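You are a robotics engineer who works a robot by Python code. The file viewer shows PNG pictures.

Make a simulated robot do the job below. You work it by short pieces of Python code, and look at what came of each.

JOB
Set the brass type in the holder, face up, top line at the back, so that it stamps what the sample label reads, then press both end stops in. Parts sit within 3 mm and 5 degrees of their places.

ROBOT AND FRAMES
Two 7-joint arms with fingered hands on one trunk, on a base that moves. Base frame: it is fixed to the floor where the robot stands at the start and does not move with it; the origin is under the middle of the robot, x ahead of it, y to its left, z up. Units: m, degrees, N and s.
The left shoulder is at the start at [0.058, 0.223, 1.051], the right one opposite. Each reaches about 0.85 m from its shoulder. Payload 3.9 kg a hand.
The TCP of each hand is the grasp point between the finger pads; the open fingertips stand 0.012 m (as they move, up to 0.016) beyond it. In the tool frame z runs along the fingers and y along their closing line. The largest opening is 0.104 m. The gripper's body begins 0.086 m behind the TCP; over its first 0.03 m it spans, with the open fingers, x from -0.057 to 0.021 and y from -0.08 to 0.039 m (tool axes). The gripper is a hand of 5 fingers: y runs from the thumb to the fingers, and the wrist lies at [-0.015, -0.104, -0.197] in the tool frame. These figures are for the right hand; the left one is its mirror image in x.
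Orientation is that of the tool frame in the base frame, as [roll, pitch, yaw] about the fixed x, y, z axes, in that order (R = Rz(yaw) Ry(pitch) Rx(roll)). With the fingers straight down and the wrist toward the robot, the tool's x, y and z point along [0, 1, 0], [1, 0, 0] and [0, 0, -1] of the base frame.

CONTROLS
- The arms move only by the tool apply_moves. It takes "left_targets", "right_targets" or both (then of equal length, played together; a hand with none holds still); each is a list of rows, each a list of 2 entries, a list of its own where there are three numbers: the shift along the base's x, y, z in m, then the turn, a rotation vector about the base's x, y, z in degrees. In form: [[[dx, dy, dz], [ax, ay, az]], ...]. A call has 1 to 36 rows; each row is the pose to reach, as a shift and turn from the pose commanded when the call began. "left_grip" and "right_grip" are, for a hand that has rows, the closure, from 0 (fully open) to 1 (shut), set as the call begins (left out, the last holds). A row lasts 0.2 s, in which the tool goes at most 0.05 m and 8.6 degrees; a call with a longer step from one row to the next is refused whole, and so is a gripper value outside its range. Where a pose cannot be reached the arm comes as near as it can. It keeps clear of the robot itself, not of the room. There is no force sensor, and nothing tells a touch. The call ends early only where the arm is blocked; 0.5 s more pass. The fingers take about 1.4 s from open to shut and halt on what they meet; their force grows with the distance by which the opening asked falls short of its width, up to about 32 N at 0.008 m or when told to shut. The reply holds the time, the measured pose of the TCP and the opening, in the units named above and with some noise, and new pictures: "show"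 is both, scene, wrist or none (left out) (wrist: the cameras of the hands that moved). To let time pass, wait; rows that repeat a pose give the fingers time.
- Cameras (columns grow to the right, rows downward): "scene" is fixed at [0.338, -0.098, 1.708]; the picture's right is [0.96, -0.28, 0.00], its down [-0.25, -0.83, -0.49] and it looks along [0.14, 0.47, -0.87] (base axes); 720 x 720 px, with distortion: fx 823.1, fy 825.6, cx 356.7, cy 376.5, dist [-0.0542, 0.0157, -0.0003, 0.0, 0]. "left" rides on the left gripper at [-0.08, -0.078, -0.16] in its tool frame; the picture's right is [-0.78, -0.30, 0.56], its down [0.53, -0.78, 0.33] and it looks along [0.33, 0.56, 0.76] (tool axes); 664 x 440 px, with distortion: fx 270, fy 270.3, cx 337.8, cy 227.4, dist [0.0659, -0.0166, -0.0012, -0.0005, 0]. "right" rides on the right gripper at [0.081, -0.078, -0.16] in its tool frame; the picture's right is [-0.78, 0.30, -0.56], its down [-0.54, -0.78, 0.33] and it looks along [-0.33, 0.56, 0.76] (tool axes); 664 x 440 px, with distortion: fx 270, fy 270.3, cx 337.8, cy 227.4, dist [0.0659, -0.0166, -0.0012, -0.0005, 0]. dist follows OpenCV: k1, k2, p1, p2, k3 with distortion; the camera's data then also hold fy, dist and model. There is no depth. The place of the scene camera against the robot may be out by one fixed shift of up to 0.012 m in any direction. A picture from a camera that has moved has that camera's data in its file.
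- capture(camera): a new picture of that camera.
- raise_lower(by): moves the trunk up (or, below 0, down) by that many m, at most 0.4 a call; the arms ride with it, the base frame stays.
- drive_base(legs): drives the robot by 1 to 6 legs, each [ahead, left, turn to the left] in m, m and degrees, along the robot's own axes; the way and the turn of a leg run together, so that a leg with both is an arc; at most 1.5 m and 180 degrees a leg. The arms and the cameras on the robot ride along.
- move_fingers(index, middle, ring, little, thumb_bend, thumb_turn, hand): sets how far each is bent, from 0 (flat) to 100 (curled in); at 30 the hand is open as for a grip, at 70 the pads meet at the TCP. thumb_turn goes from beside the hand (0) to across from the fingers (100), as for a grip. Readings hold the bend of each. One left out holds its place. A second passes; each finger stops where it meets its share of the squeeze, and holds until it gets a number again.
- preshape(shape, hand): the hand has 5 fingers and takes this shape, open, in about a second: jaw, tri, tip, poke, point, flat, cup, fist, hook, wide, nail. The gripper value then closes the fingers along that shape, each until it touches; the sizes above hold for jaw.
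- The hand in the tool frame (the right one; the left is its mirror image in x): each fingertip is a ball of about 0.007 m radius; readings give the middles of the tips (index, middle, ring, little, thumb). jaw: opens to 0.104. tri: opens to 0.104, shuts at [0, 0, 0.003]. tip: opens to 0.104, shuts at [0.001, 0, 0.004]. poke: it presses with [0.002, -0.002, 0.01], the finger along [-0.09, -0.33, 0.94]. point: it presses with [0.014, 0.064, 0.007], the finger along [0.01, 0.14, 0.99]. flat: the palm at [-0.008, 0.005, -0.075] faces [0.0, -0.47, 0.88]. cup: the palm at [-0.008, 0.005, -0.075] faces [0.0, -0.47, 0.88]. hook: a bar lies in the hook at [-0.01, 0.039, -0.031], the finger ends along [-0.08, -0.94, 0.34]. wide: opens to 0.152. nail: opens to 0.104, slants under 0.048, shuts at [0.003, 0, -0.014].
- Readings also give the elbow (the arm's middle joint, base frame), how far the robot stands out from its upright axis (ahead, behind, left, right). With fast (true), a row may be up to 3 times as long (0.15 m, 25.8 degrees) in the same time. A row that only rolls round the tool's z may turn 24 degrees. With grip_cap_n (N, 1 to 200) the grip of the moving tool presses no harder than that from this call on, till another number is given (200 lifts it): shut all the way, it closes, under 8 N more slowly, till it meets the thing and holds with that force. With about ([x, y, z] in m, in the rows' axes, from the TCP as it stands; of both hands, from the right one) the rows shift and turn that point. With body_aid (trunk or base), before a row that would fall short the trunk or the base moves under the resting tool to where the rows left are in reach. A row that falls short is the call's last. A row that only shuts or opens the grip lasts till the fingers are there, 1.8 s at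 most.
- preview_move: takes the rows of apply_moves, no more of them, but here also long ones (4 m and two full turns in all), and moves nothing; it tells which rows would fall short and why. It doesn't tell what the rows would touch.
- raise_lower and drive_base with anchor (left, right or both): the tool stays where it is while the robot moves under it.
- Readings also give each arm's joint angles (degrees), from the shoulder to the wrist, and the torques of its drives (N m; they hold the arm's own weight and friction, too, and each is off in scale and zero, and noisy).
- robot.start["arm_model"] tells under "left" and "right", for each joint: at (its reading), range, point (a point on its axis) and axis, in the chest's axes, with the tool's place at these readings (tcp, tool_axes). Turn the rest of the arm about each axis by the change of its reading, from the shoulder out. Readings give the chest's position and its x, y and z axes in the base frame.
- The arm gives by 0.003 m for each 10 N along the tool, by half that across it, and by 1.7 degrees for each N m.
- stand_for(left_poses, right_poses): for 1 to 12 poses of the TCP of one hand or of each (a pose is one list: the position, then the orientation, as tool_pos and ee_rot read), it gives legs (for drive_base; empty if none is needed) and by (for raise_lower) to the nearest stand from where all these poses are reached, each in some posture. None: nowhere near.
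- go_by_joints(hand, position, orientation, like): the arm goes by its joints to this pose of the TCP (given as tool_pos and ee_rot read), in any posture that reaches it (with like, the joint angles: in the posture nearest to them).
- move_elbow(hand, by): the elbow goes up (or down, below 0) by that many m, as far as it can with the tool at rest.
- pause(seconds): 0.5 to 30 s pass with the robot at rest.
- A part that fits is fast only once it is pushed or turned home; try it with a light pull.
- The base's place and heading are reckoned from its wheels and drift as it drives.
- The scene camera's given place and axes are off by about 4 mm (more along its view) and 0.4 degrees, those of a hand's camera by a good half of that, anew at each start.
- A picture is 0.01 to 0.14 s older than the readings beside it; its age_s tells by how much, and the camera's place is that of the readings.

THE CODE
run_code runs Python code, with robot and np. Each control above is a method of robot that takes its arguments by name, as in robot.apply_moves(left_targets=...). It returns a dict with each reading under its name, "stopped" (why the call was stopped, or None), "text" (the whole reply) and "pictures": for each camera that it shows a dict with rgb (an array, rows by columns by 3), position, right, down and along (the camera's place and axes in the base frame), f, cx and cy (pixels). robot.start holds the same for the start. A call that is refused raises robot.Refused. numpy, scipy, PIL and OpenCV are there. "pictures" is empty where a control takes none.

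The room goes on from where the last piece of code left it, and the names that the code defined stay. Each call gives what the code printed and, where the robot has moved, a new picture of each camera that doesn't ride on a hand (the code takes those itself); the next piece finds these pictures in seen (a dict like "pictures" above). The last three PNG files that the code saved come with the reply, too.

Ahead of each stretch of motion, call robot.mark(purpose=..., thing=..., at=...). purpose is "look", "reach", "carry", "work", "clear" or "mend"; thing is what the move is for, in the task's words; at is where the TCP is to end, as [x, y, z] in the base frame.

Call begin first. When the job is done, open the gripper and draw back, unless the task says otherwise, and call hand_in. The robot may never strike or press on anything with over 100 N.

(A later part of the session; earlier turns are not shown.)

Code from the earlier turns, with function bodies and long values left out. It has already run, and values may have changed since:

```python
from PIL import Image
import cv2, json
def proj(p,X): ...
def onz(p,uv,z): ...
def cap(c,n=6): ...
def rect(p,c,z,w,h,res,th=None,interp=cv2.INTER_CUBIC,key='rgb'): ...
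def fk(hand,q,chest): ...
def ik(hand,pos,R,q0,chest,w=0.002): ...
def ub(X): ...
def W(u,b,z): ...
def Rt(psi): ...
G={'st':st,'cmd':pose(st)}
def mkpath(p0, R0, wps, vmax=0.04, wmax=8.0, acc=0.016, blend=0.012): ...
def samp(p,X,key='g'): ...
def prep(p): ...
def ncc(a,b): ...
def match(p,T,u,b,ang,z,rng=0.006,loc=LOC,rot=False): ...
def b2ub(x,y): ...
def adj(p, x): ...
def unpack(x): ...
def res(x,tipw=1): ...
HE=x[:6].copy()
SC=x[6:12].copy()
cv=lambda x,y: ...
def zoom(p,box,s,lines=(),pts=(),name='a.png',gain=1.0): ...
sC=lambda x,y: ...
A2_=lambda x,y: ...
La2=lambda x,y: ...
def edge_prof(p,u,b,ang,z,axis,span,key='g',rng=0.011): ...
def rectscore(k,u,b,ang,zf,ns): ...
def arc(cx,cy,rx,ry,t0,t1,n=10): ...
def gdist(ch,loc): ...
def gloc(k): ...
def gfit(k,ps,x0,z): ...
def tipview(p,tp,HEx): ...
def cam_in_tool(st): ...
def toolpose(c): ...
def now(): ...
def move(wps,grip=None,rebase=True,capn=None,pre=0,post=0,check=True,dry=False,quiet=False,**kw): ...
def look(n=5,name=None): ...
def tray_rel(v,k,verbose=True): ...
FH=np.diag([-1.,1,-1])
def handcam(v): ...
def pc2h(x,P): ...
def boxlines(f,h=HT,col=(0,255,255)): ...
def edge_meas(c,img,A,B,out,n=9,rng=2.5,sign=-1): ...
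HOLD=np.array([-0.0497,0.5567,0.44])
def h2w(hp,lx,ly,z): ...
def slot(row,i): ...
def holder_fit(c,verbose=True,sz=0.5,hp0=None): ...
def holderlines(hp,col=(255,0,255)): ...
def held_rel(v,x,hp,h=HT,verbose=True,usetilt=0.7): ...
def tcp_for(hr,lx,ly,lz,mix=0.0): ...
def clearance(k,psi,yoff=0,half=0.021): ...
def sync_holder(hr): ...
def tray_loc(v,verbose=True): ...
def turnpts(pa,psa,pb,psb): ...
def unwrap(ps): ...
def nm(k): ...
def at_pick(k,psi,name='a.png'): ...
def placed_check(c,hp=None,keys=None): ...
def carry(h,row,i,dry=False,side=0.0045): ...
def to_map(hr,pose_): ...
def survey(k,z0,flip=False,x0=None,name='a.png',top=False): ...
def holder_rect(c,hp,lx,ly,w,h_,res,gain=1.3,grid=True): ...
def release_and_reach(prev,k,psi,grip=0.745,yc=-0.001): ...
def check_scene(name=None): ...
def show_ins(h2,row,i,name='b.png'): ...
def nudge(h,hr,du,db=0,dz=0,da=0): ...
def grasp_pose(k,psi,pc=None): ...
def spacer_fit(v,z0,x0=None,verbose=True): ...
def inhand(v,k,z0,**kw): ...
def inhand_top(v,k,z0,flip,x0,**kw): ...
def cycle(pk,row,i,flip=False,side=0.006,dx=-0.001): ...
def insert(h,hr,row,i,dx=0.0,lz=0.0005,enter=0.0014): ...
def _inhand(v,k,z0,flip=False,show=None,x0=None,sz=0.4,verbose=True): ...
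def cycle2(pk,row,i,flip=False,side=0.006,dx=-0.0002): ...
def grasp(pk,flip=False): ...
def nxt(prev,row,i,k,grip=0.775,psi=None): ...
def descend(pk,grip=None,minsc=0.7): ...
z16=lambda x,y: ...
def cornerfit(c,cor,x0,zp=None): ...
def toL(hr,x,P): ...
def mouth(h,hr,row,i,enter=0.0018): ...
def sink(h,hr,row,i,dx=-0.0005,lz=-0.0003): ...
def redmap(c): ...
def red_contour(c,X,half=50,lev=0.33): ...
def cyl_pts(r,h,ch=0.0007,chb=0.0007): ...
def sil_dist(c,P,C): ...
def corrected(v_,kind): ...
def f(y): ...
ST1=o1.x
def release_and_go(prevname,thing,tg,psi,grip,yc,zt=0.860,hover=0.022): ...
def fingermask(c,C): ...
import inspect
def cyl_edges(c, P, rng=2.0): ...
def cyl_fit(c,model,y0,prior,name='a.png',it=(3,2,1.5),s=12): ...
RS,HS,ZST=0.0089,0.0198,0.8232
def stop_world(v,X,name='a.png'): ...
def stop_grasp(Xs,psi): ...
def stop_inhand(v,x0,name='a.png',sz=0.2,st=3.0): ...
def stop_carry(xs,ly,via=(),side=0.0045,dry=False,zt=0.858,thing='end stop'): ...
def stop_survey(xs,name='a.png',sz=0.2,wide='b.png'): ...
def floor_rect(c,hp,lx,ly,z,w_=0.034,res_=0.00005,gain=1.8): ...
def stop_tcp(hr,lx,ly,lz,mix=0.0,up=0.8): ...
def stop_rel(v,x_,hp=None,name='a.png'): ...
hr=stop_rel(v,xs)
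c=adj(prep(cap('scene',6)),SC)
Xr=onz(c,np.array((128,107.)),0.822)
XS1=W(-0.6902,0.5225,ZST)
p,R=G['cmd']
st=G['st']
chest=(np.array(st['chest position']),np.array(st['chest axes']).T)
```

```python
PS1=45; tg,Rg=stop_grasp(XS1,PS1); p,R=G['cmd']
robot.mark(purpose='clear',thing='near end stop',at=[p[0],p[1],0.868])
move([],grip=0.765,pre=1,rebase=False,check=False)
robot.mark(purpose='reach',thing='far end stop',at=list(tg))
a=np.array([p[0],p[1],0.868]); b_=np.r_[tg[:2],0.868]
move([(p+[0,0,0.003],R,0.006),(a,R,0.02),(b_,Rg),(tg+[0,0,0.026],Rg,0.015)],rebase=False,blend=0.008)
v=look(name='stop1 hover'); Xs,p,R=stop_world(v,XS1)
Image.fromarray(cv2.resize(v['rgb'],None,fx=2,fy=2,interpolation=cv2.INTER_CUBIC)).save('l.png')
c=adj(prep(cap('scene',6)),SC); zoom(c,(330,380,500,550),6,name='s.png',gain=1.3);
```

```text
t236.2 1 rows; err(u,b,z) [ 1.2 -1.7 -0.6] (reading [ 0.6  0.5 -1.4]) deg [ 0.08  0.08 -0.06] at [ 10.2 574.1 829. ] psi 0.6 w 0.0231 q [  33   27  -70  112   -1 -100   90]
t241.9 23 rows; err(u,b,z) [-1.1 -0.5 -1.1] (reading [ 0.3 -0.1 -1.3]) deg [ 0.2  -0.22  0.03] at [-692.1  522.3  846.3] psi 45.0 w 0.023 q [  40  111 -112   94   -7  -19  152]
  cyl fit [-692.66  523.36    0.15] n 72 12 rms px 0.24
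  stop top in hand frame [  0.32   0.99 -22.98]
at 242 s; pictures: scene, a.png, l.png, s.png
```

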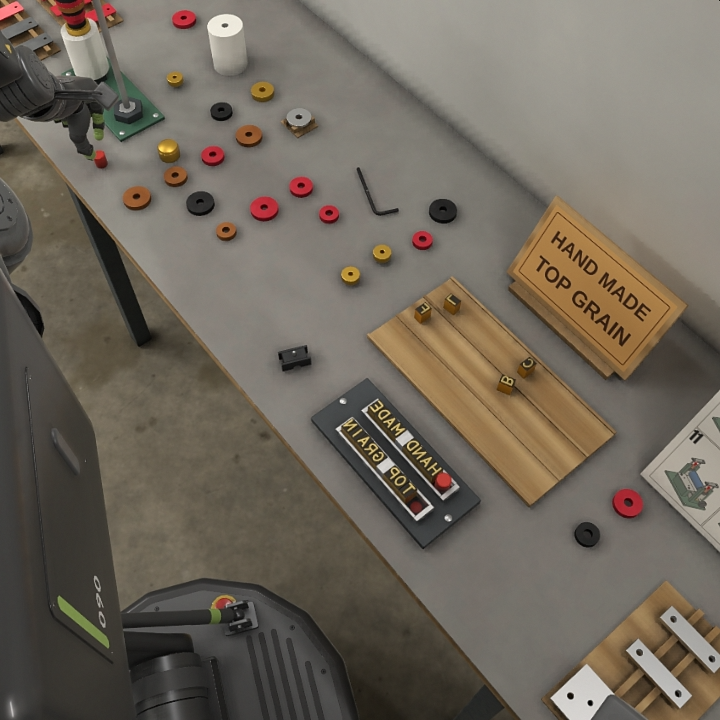

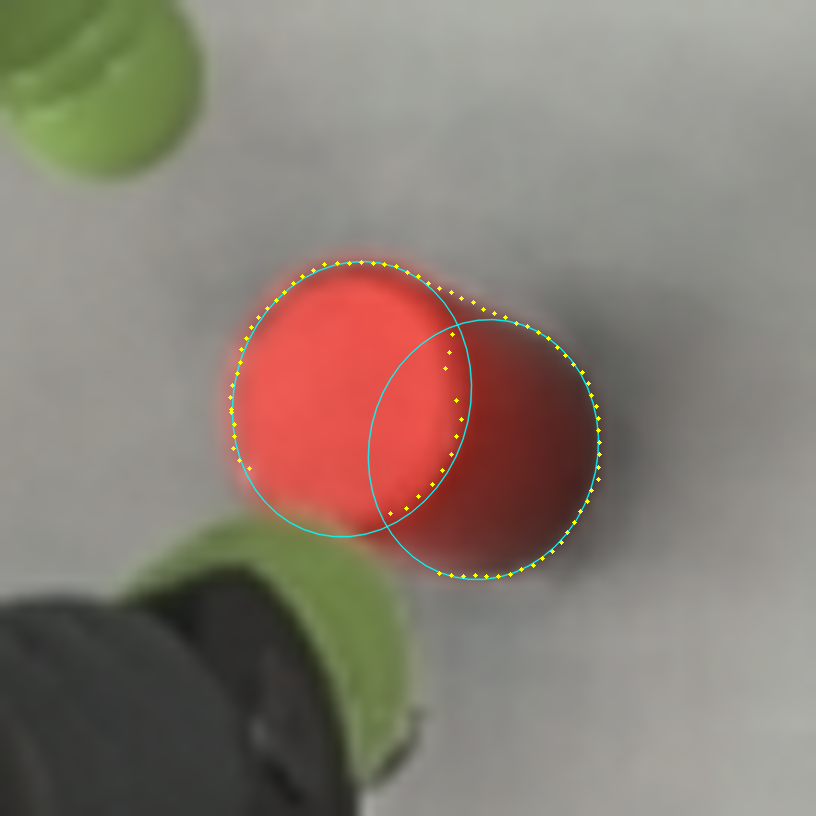

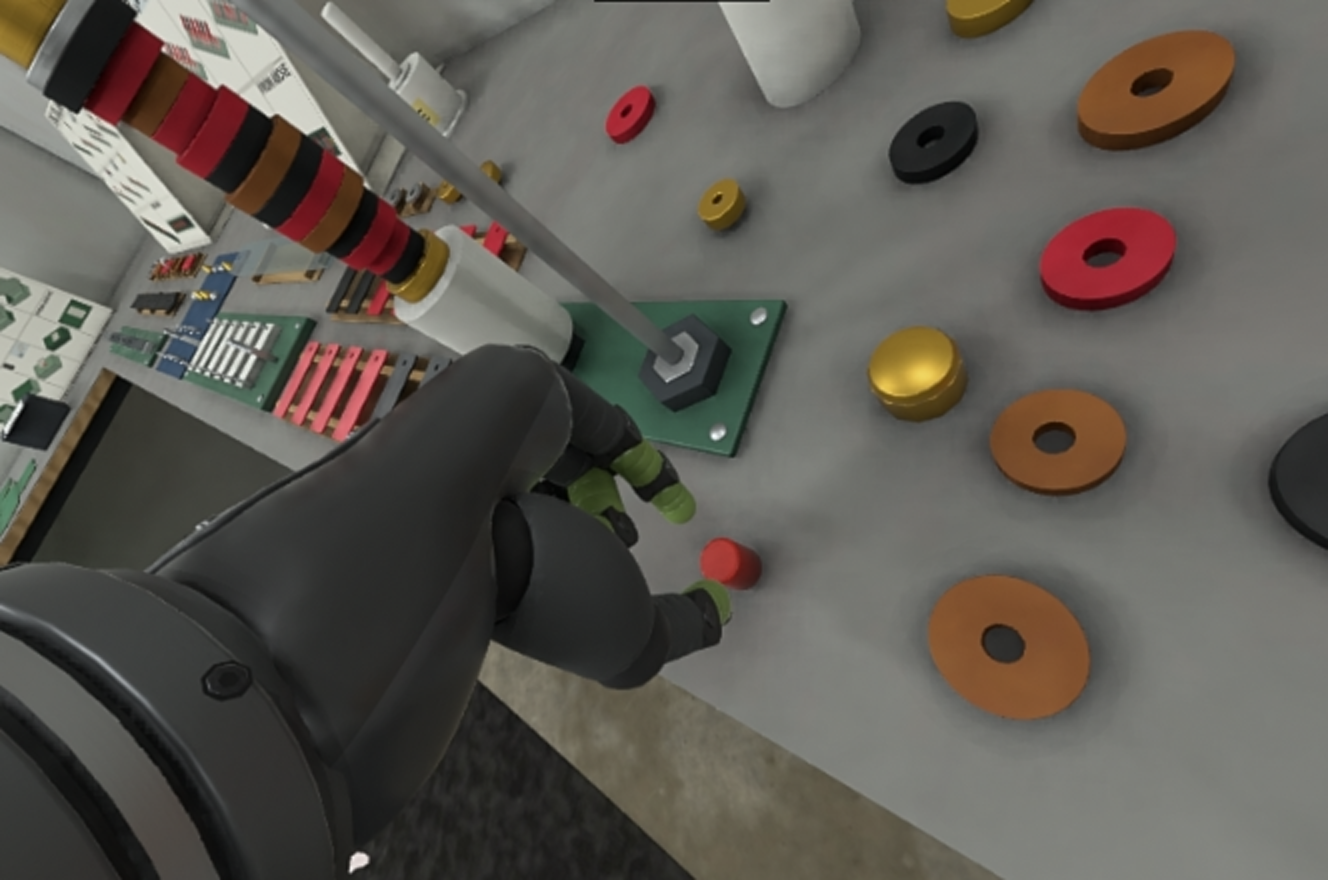

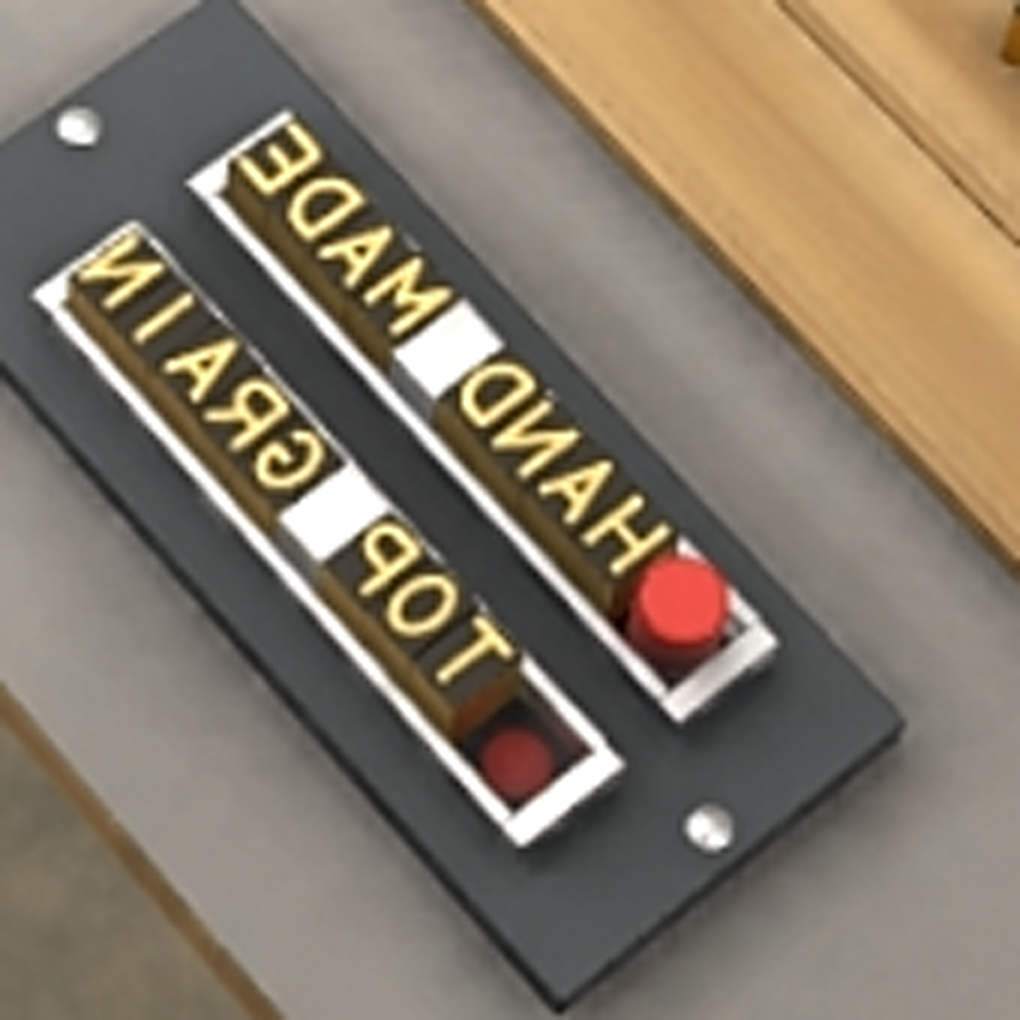

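```python
C_BEFORE=adj(prep(cap('scene',12)),SC)
G['cmd']=(p,R); tg,Rg=stop_grasp(Xs,PS1); tg[2]=0.8218
move([(tg+[0,0,0.014],Rg,0.008),(tg,Rg,0.007)],rebase=False,blend=0.003)
v=look(name='stop1 open'); Xs,p,R=stop_world(v,Xs)
zoom(adj(v,HE),(280,200,440,360),5,name='b.png',gain=1.3);
```

```text
t243.1 4 rows; err(u,b,z) [ 0.   2.  -0.9] (reading [ 1.7  2.  -0.6]) deg [-0.36 -0.02 -0.02] at [-693.5  525.6  820.9] psi 45.0 w 0.023 q [  44  107 -117   90  -10  -18  155]
  cyl fit [-691.83  522.72   -0.15] n 75 13 rms px 0.24
  stop top in hand frame [-0.9  -3.22  2.15]
at 243 s; pictures: scene, a.png, b.png
```

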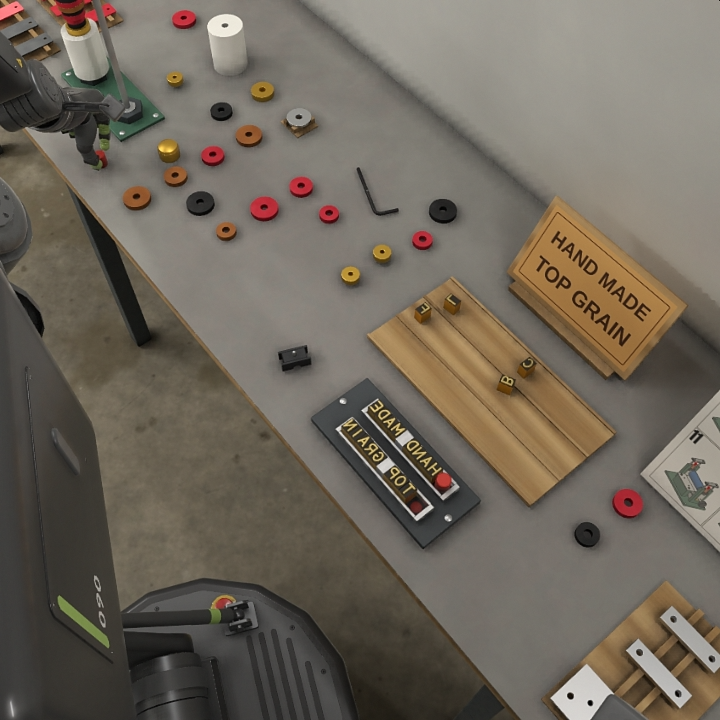

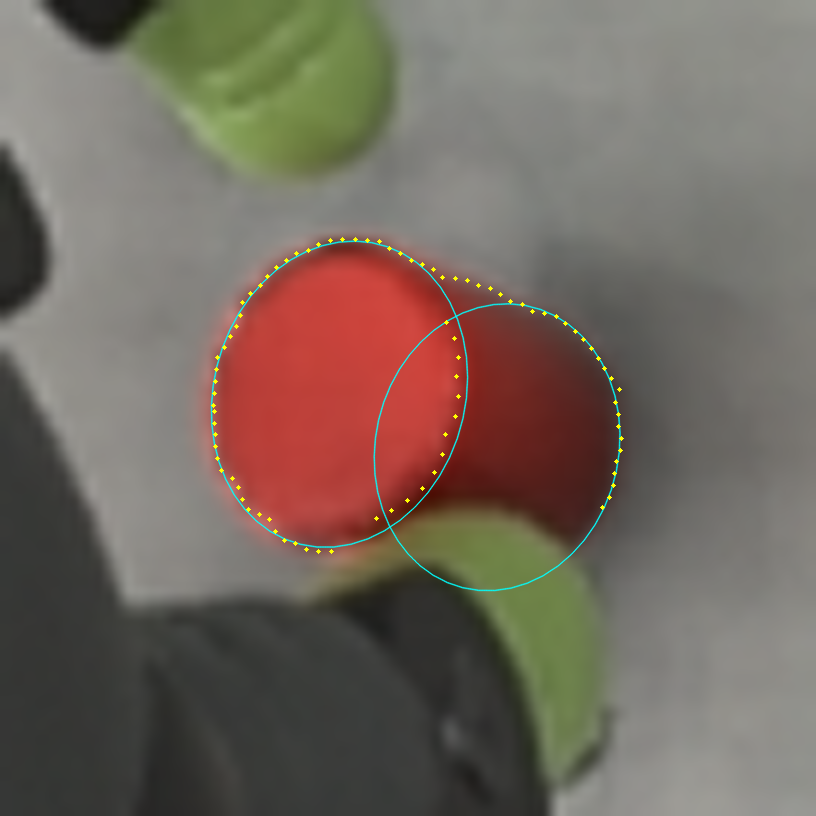

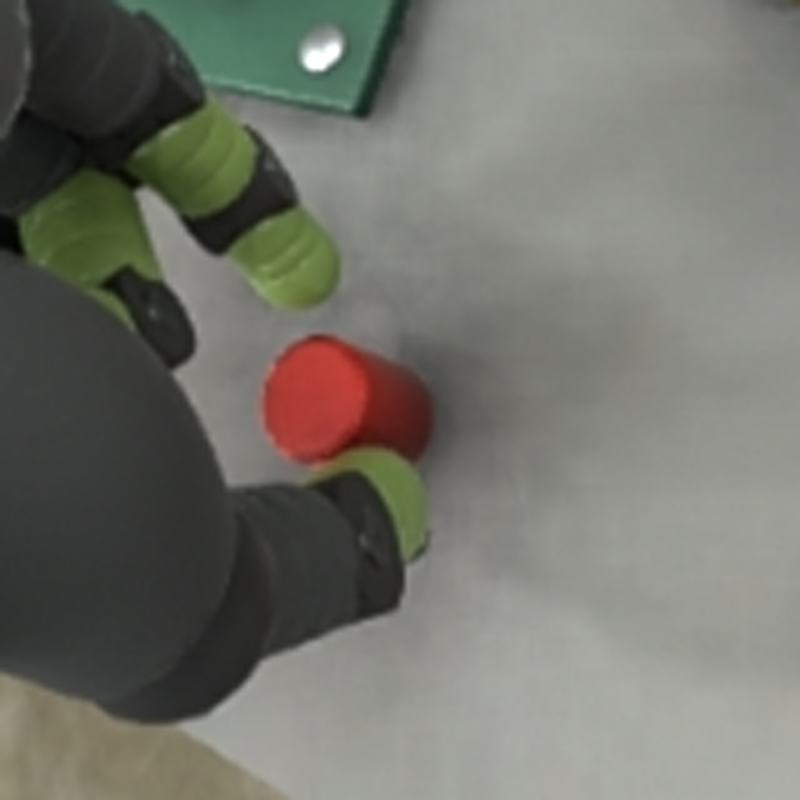

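```python
G['cmd']=(p,R); tg,Rg=stop_grasp(Xs,PS1); tg[2]=p[2]+0.0002
move([(tg,R)],rebase=False,check=False)
v=look(name='stop1 open2'); Xs,p,R=stop_world(v,Xs); G['cmd']=(p,R); e=FH@R.T@(Xs-p)*1e3
assert abs(e[0]-0.4)<1.8 and abs(e[1]+0.5)<2.0
move([],grip=1.0,capn=7,pre=1,rebase=False,check=False)
v=look(name='stop1 held'); xs=stop_inhand(v,[e[0],0,e[2],0,0]); print(G['st']['left_fingertips'])
zoom(adj(v,HE),(280,200,440,360),5,name='b.png',gain=1.3);
```

```text
t243.6 1 rows; err(u,b,z) [ 1.  -0.8  1.1] (reading [ 1.1 -0.2  1.6]) deg [ 0.1   0.04 -0.03] at [-691.7  522.2  822.2] psi 44.9 w 0.023 q [  44  107 -118   91  -10  -19  155]
  cyl fit [-691.84  522.92   -0.28] n 76 14 rms px 0.32
  stop top in hand frame [0.38 0.64 0.73]
t244.6 1 rows; err(u,b,z) [-0.1  0.2  0.1] (reading [-0.   0.9  0.5]) deg [-0.01 -0.01  0.01] at [-691.8  522.4  822.3] psi 45.0 w 0.0172 q [  44  107 -118   91  -10  -19  155]
  cyl fit [ 0.16 -1.1   0.79  0.52 -0.5 ] n 54 9 rms px 0.15
[[-0.0014, 0.0134, 0.0051], [0.0088, -0.0026, -0.0496], [0.0244, -0.0066, -0.0579], [0.0358, -0.0087, -0.0638], [-0.0001, -0.0152, 0.0021]]
at 245 s; pictures: scene, a.png, b.png
```

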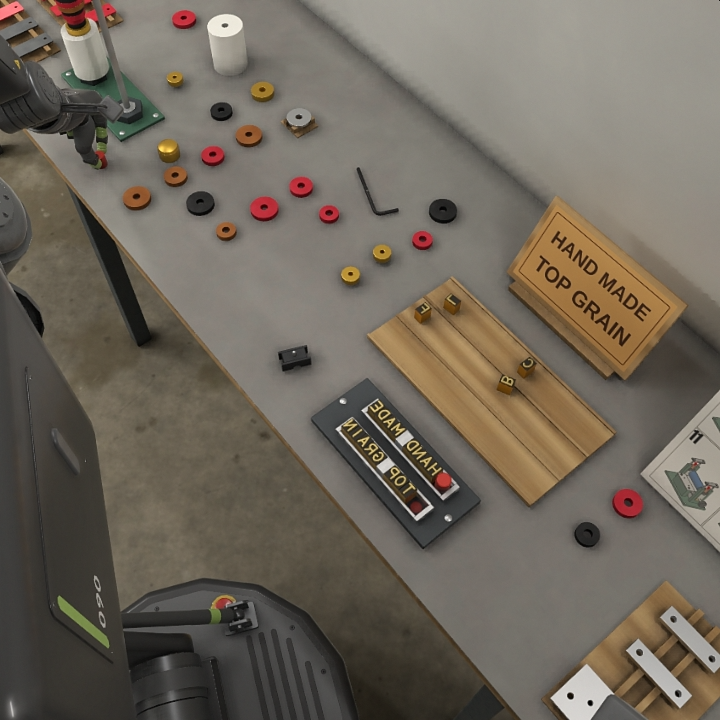

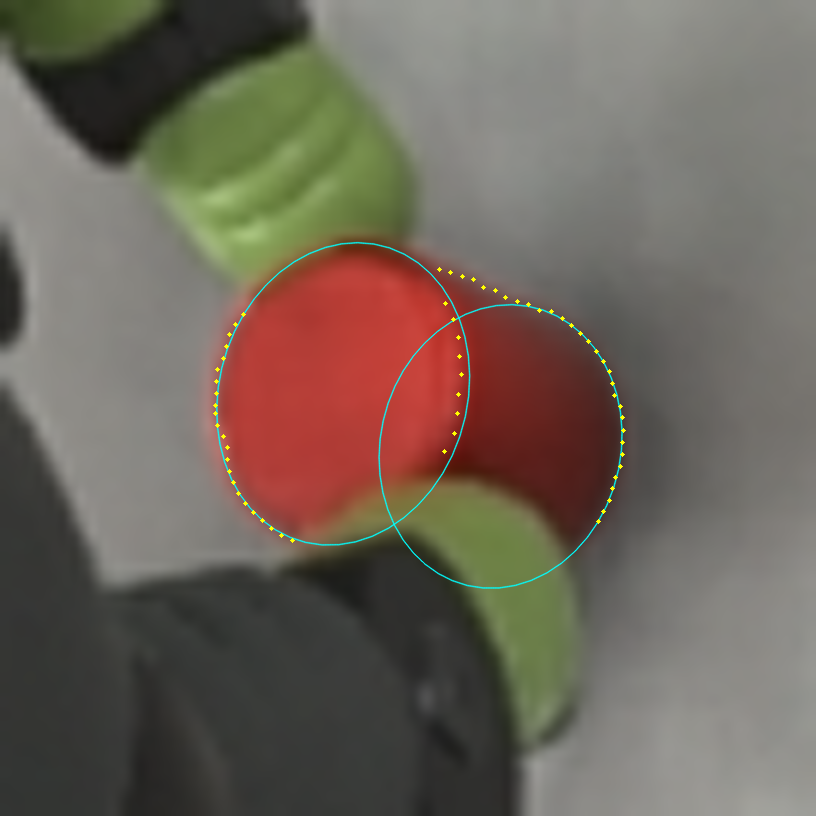

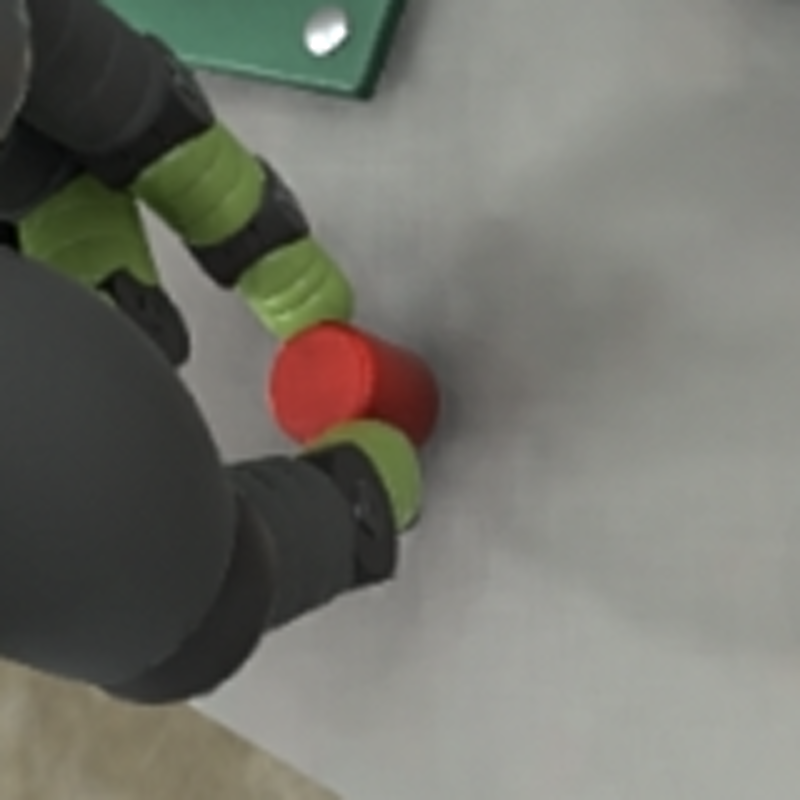

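```python
stop_carry(xs,-0.020,side=0.005,zt=0.870,thing='far end stop')
v=look(name='stop1 over'); hr=stop_rel(v,xs); zoom(hr['c'],(270,180,450,380),5,name='b.png',gain=1.4);
```

```text
t250.5 24 rows; err(u,b,z) [-1.  -0.1 -2.4] (reading [-0.5 -0.4 -2. ]) deg [ 0.05  0.13 -0.21] at [ 13.2 538.2 841.7] psi 0.2 w 0.0167 q [  45   28  -85  117   12 -104  104]
holder d(u,b,ang,z) [ 0.79  0.07 -0.02 -0.66] n rail/end 31 19 rms 0.14
  in holder: top [ 62.16 -20.1   31.89] bottom [ 62.3  -19.96  12.09] tcp z 842.4
at 250 s; pictures: scene, a.png, b.png
```

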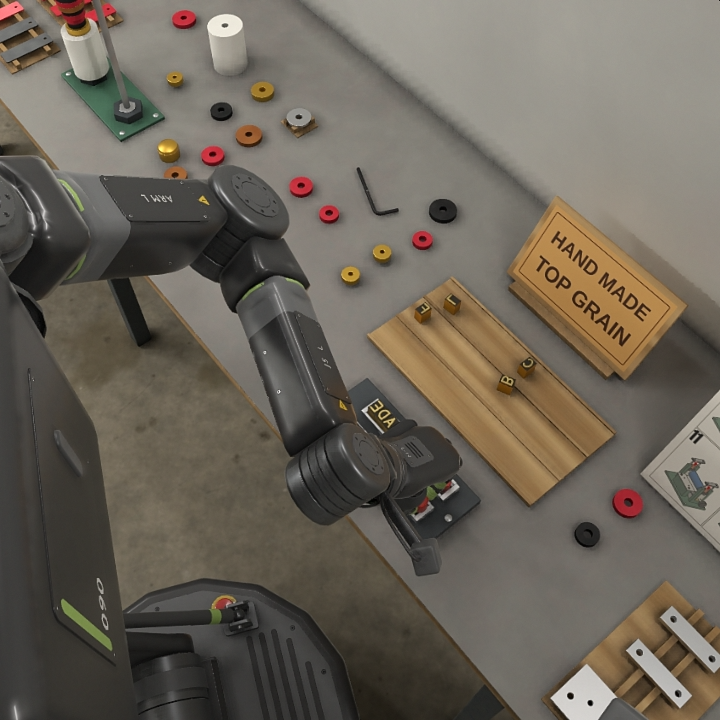

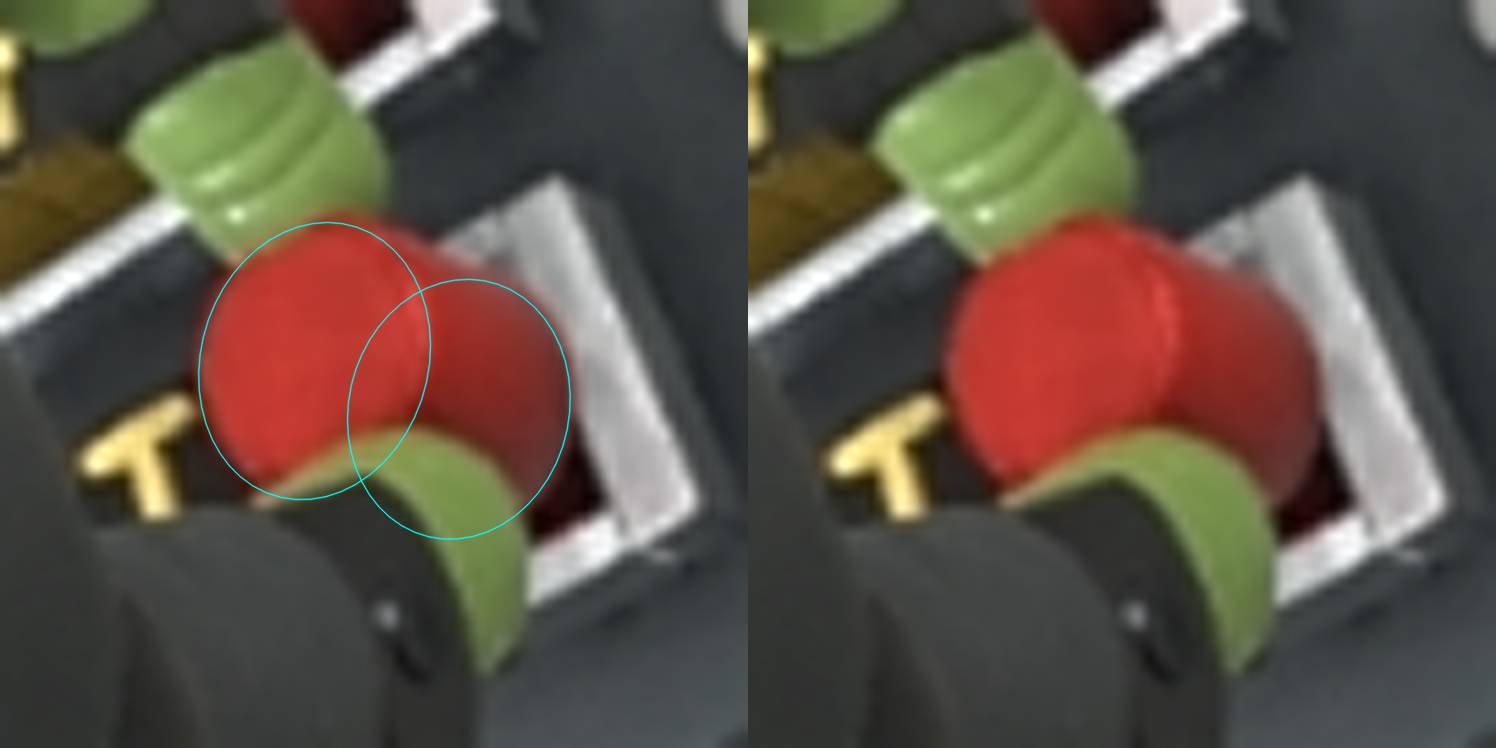

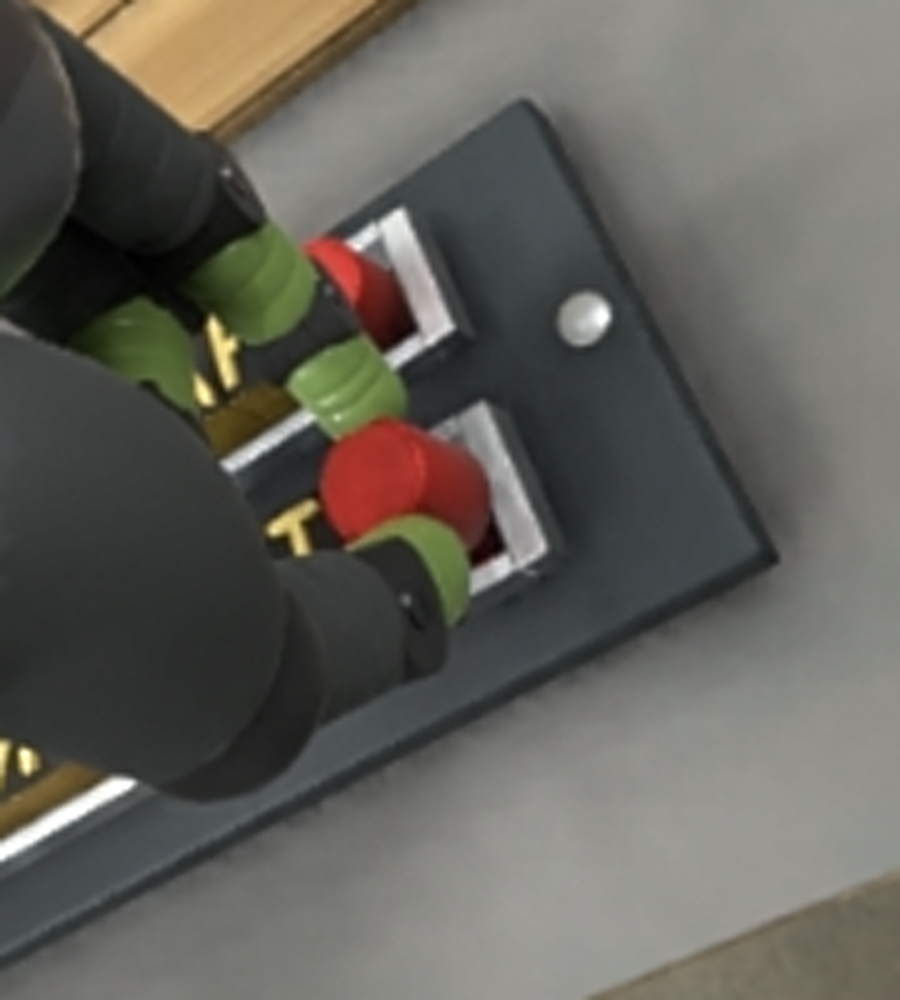

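```python
ch=handcam(v)
y=cyl_fit(ch,lambda y:pc2h(np.r_[y,0],cyl_pts(RS,HS)),xs[:5]+[0,0.5,0,0,0],lambda y:np.r_[(y[2]-xs[2])/0.15,(y[3:5]-xs[3:5])/1.0],name='c.png',it=(1.2,1.0))
xs2=np.r_[y,0]; hr=stop_rel(v,xs2,hr['hp']); sync_holder(hr)
assert np.abs(xs2-xs)[:3].max()<1.3
pm,Rm=stop_tcp(hr,0.0593,-0.020,0.0102,up=0.0)
move([(pm,Rm,0.003)],rebase=False,check=False)
v=look(name='stop1 mouth'); hr=stop_rel(v,xs2)
```

```text
cyl fit [ 0.76 -0.77  0.78 -0.04 -0.23] n 22 9 rms px 0.21
  in holder: top [ 62.75 -19.77  31.87] bottom [ 62.8  -19.82  12.07] tcp z 842.4
t251.3 2 rows; err(u,b,z) [ 1.1 -1.2  1.6] (reading [ 0.7 -1.5  0.7]) deg [ 0.06 -0.   -0.04] at [ 10.1 536.8 842.1] psi 0.2 w 0.0167 q [  46   29  -86  118   12 -104  105]
holder d(u,b,ang,z) [ 0.56 -0.74 -0.01  0.55] n rail/end 34 21 rms 0.18
  in holder: top [ 59.82 -20.42  31.06] bottom [ 59.84 -20.46  11.26] tcp z 841.6
at 251 s; pictures: scene, c.png, a.png
```

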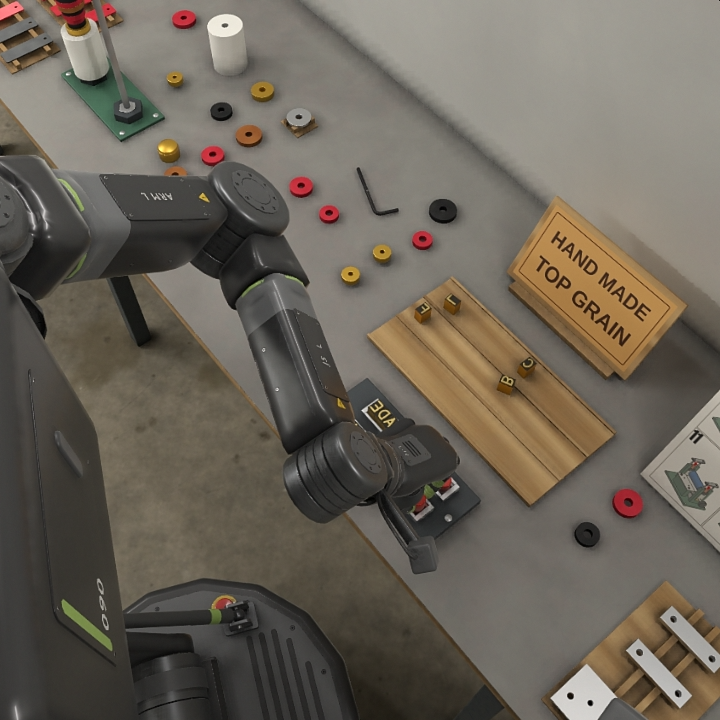

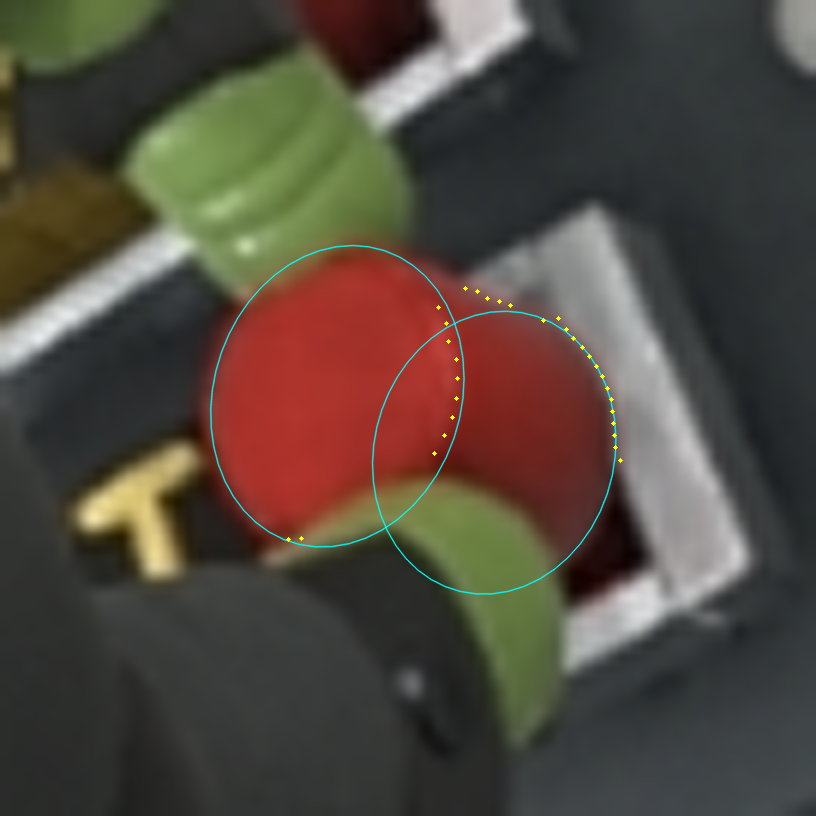

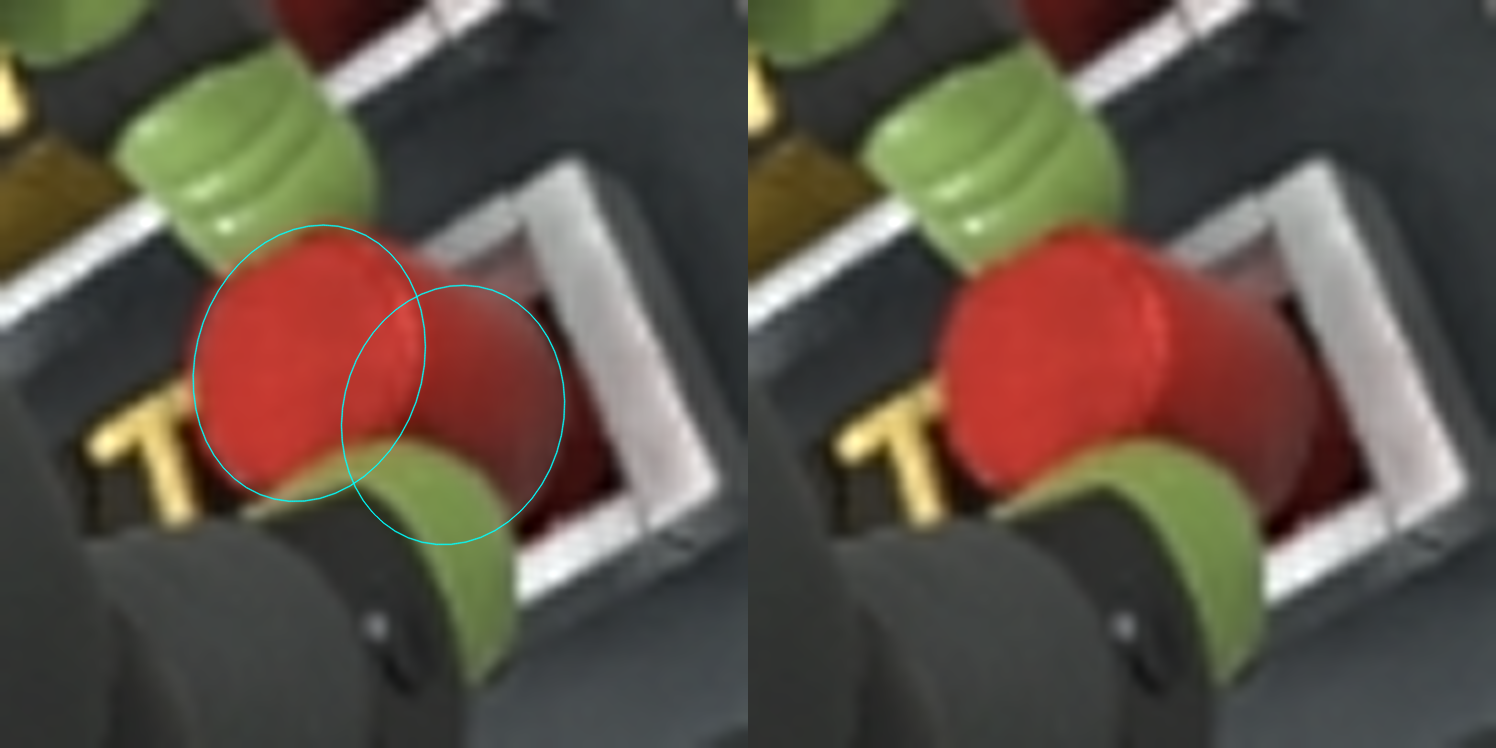

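```python
sync_holder(hr)
move([(*stop_tcp(hr,0.0584,-0.020,0.0095,up=0),0.002),(*stop_tcp(hr,0.0585,-0.020,0.005,up=0),0.003),(*stop_tcp(hr,0.0586,-0.020,0.0000,up=0),0.003)],rebase=False,blend=0.001,check=False)
v=look(name='stop1 in'); hr=stop_rel(v,xs2); zoom(hr['c'],(270,180,450,380),5,name='b.png',gain=1.4);
```

```text
t252.7 5 rows; err(u,b,z) [0.9 1.2 1.1] (reading [0.6 0.3 2.5]) deg [-0.02 -0.   -0.09] at [  9.1 539.2 831.4] psi 0.1 w 0.0163 q [  45   29  -86  117   11 -102  105]
holder d(u,b,ang,z) [ 0.75  0.41 -0.13 -0.09] n rail/end 29 20 rms 0.14
  in holder: top [ 58.74 -19.04  20.97] bottom [ 58.78 -19.08   1.17] tcp z 831.5
at 253 s; pictures: scene, a.png, b.png
```

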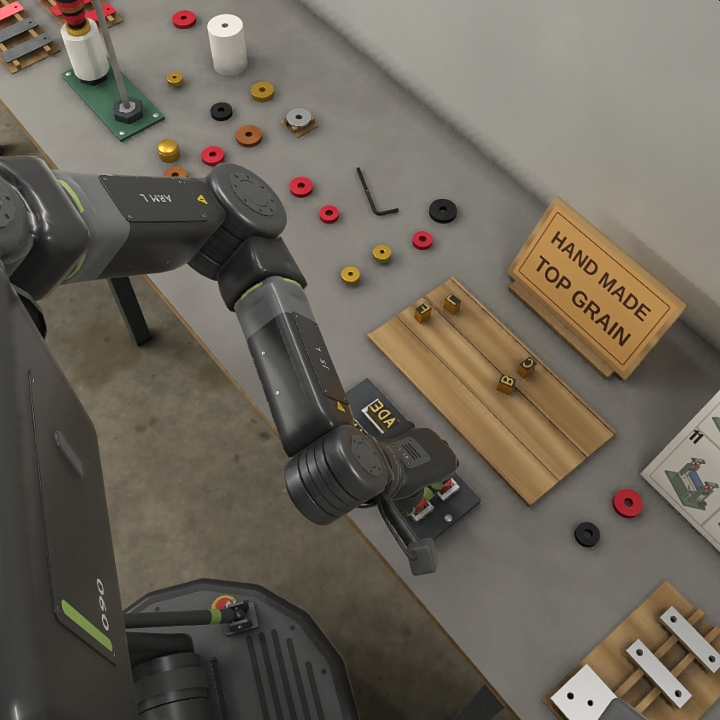

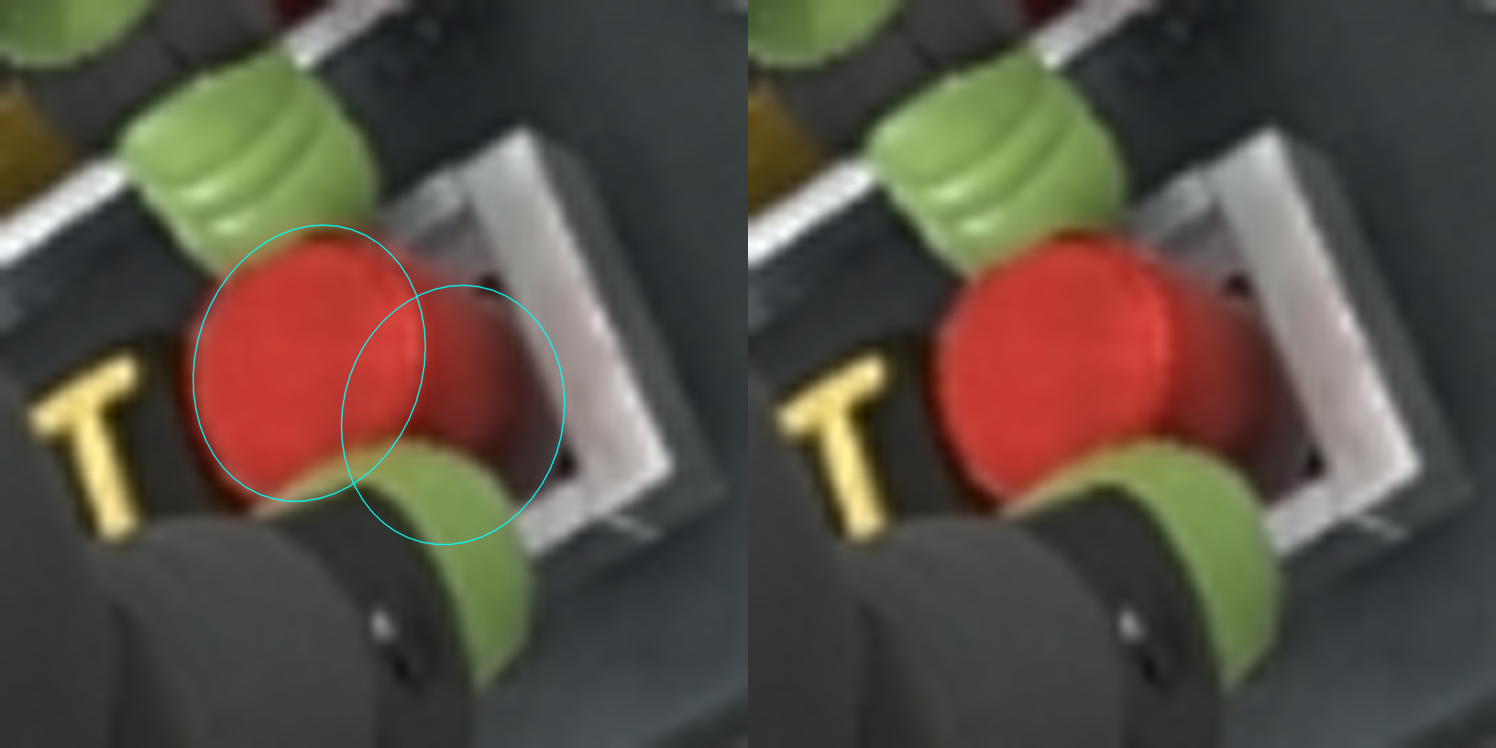

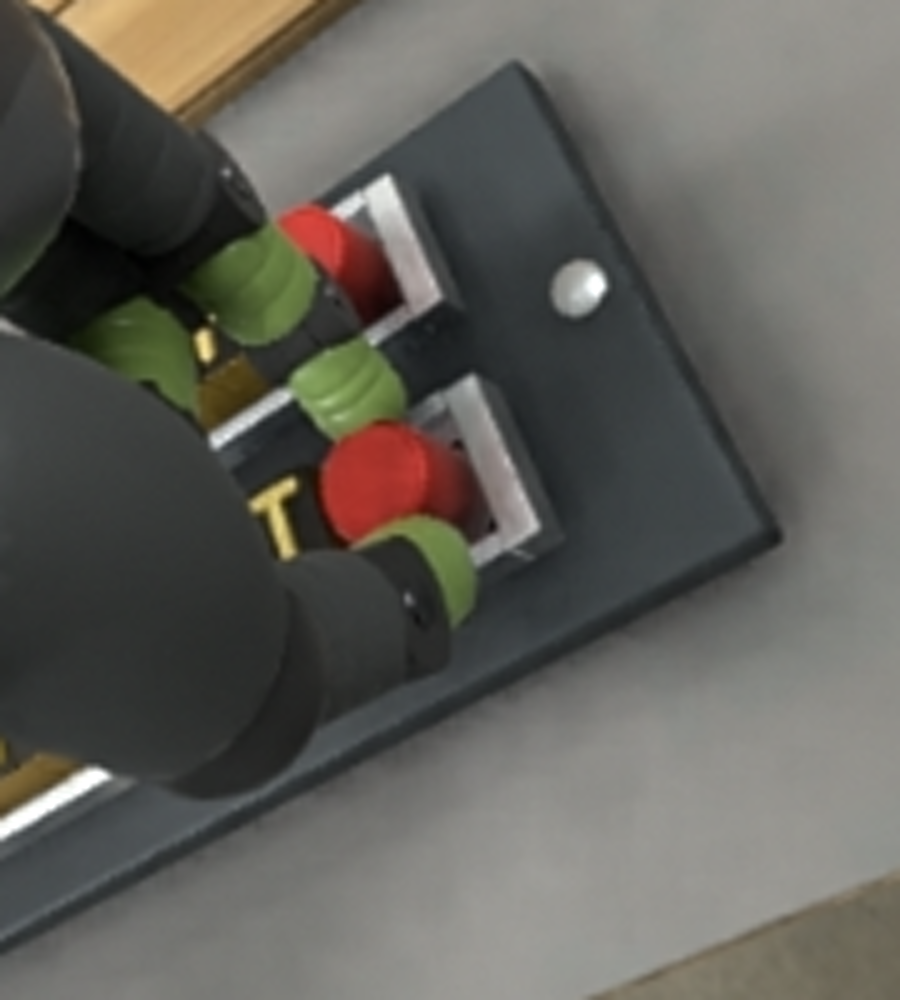

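```python
sync_holder(hr); p,R=G['cmd']
PK=np.array([-0.002,-0.002,0.010])
def poke_pose(lx,ly,z,R): return h2w(HOLD,lx,ly,z)-R@PK,R
Rp=Rt(HOLD[2]); ph,_=poke_pose(0.0590,-0.020,0.850,Rp)
robot.mark(purpose='clear',thing='far end stop',at=list(ph))
move([],grip=0.765,pre=1,rebase=False,check=False)
move([(p+[0,0,0.004],R,0.006),(np.r_[p[:2],0.85],R,0.015),(ph,Rp,0.015)],rebase=False,blend=0.004)
v0=look(name='stops loose'); c0=adj(v0,HE); hp0=holder_fit(c0)
robot.mark(purpose='reach',thing='front end stop',at=list(ph-[0,0,0.018]))
st=robot.preshape(shape='poke',hand='left'); G['st']=st; print(st['text'][:900])
v=look(name='poke'); c=adj(v,HE); hp=holder_fit(c)
zoom(c0,(270,180,450,380),5,name='a.png',gain=1.4); zoom(c,(270,180,450,380),5,name='b.png',gain=1.4);
```

```text
t254.1 1 rows; err(u,b,z) [ 0.1  0.7 -0.3] (reading [ 0.3 -0.1  0.8]) deg [-0.06  0.05 -0.14] at [  8.5 539.6 831.2] psi 0.1 w 0.0246 q [  45   29  -86  117   11 -102  105]
t255.1 3 rows; err(u,b,z) [-1.5 -0.5  0.4] (reading [ 0.1 -0.1  0.8]) deg [ 0.18  0.21 -0.16] at [  5.9 538.7 860.4] psi 0.3 w 0.0252 q [  46   29  -84  121   13 -106  103]
holder d(u,b,ang,z) [-0.55  0.03 -0.03  0.04] n rail/end 49 22 rms 0.31
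time_s: 256.7
left_tool_pos: [0.5007, 0.2, 0.8607]
left_ee_rot: [-179.9, -0.2, 112.8]
left_width: 0.0005
left_shape: poke
left_bend: [65.0, 92.0, 93.0, 93.0, 100.0, 96.0]
left_fingertips: [[-0.0021, 0.0069, 0.0054], [0.0088, -0.0029, -0.0445], [0.0252, -0.007, -0.0523], [0.0377, -0.0092, -0.0562], [-0.0105, -0.0002, -0.0393]]
left_joint angles: [46.5, 29.2, -83.6, 120.6, 13.4, -106.3, 103.4]
left_joint torques: [12.86, -0.48, 5.07, 3.28, -1.0, -0.01, 0.03]
left_elbow: [0.37, 0.4749, 1.046]
right_tool_pos: [0.5512, -0.188, 1.1402]
right_ee_rot: [-179.8, 0.1, 89.8]
right_width: 0.1036
right_shape: jaw
right_bend: [30.0, 30.0, 30.0, 30.0, 30.0, 97.0]
right_fingertips: [[0.0062, 0.0578, 0.0033], [-0.0103, 0.0592, 0.0038], [-0.0282, 0.0593, 0.0002], [-0.0434, 0.0574, -0.0187], [0.0003, -0.0589, 0.0021]]
right_joint angles: [78.0, 72.7, -56.6, 126.4, -109.1, 86.5, -130.0]
right_joint torques: 
holder d(u,b,ang,z) [-0.23 -0.25 -0.08  1.05] n rail/end 38 23 rms 0.24
at 257 s; pictures: scene, a.png, b.png
```

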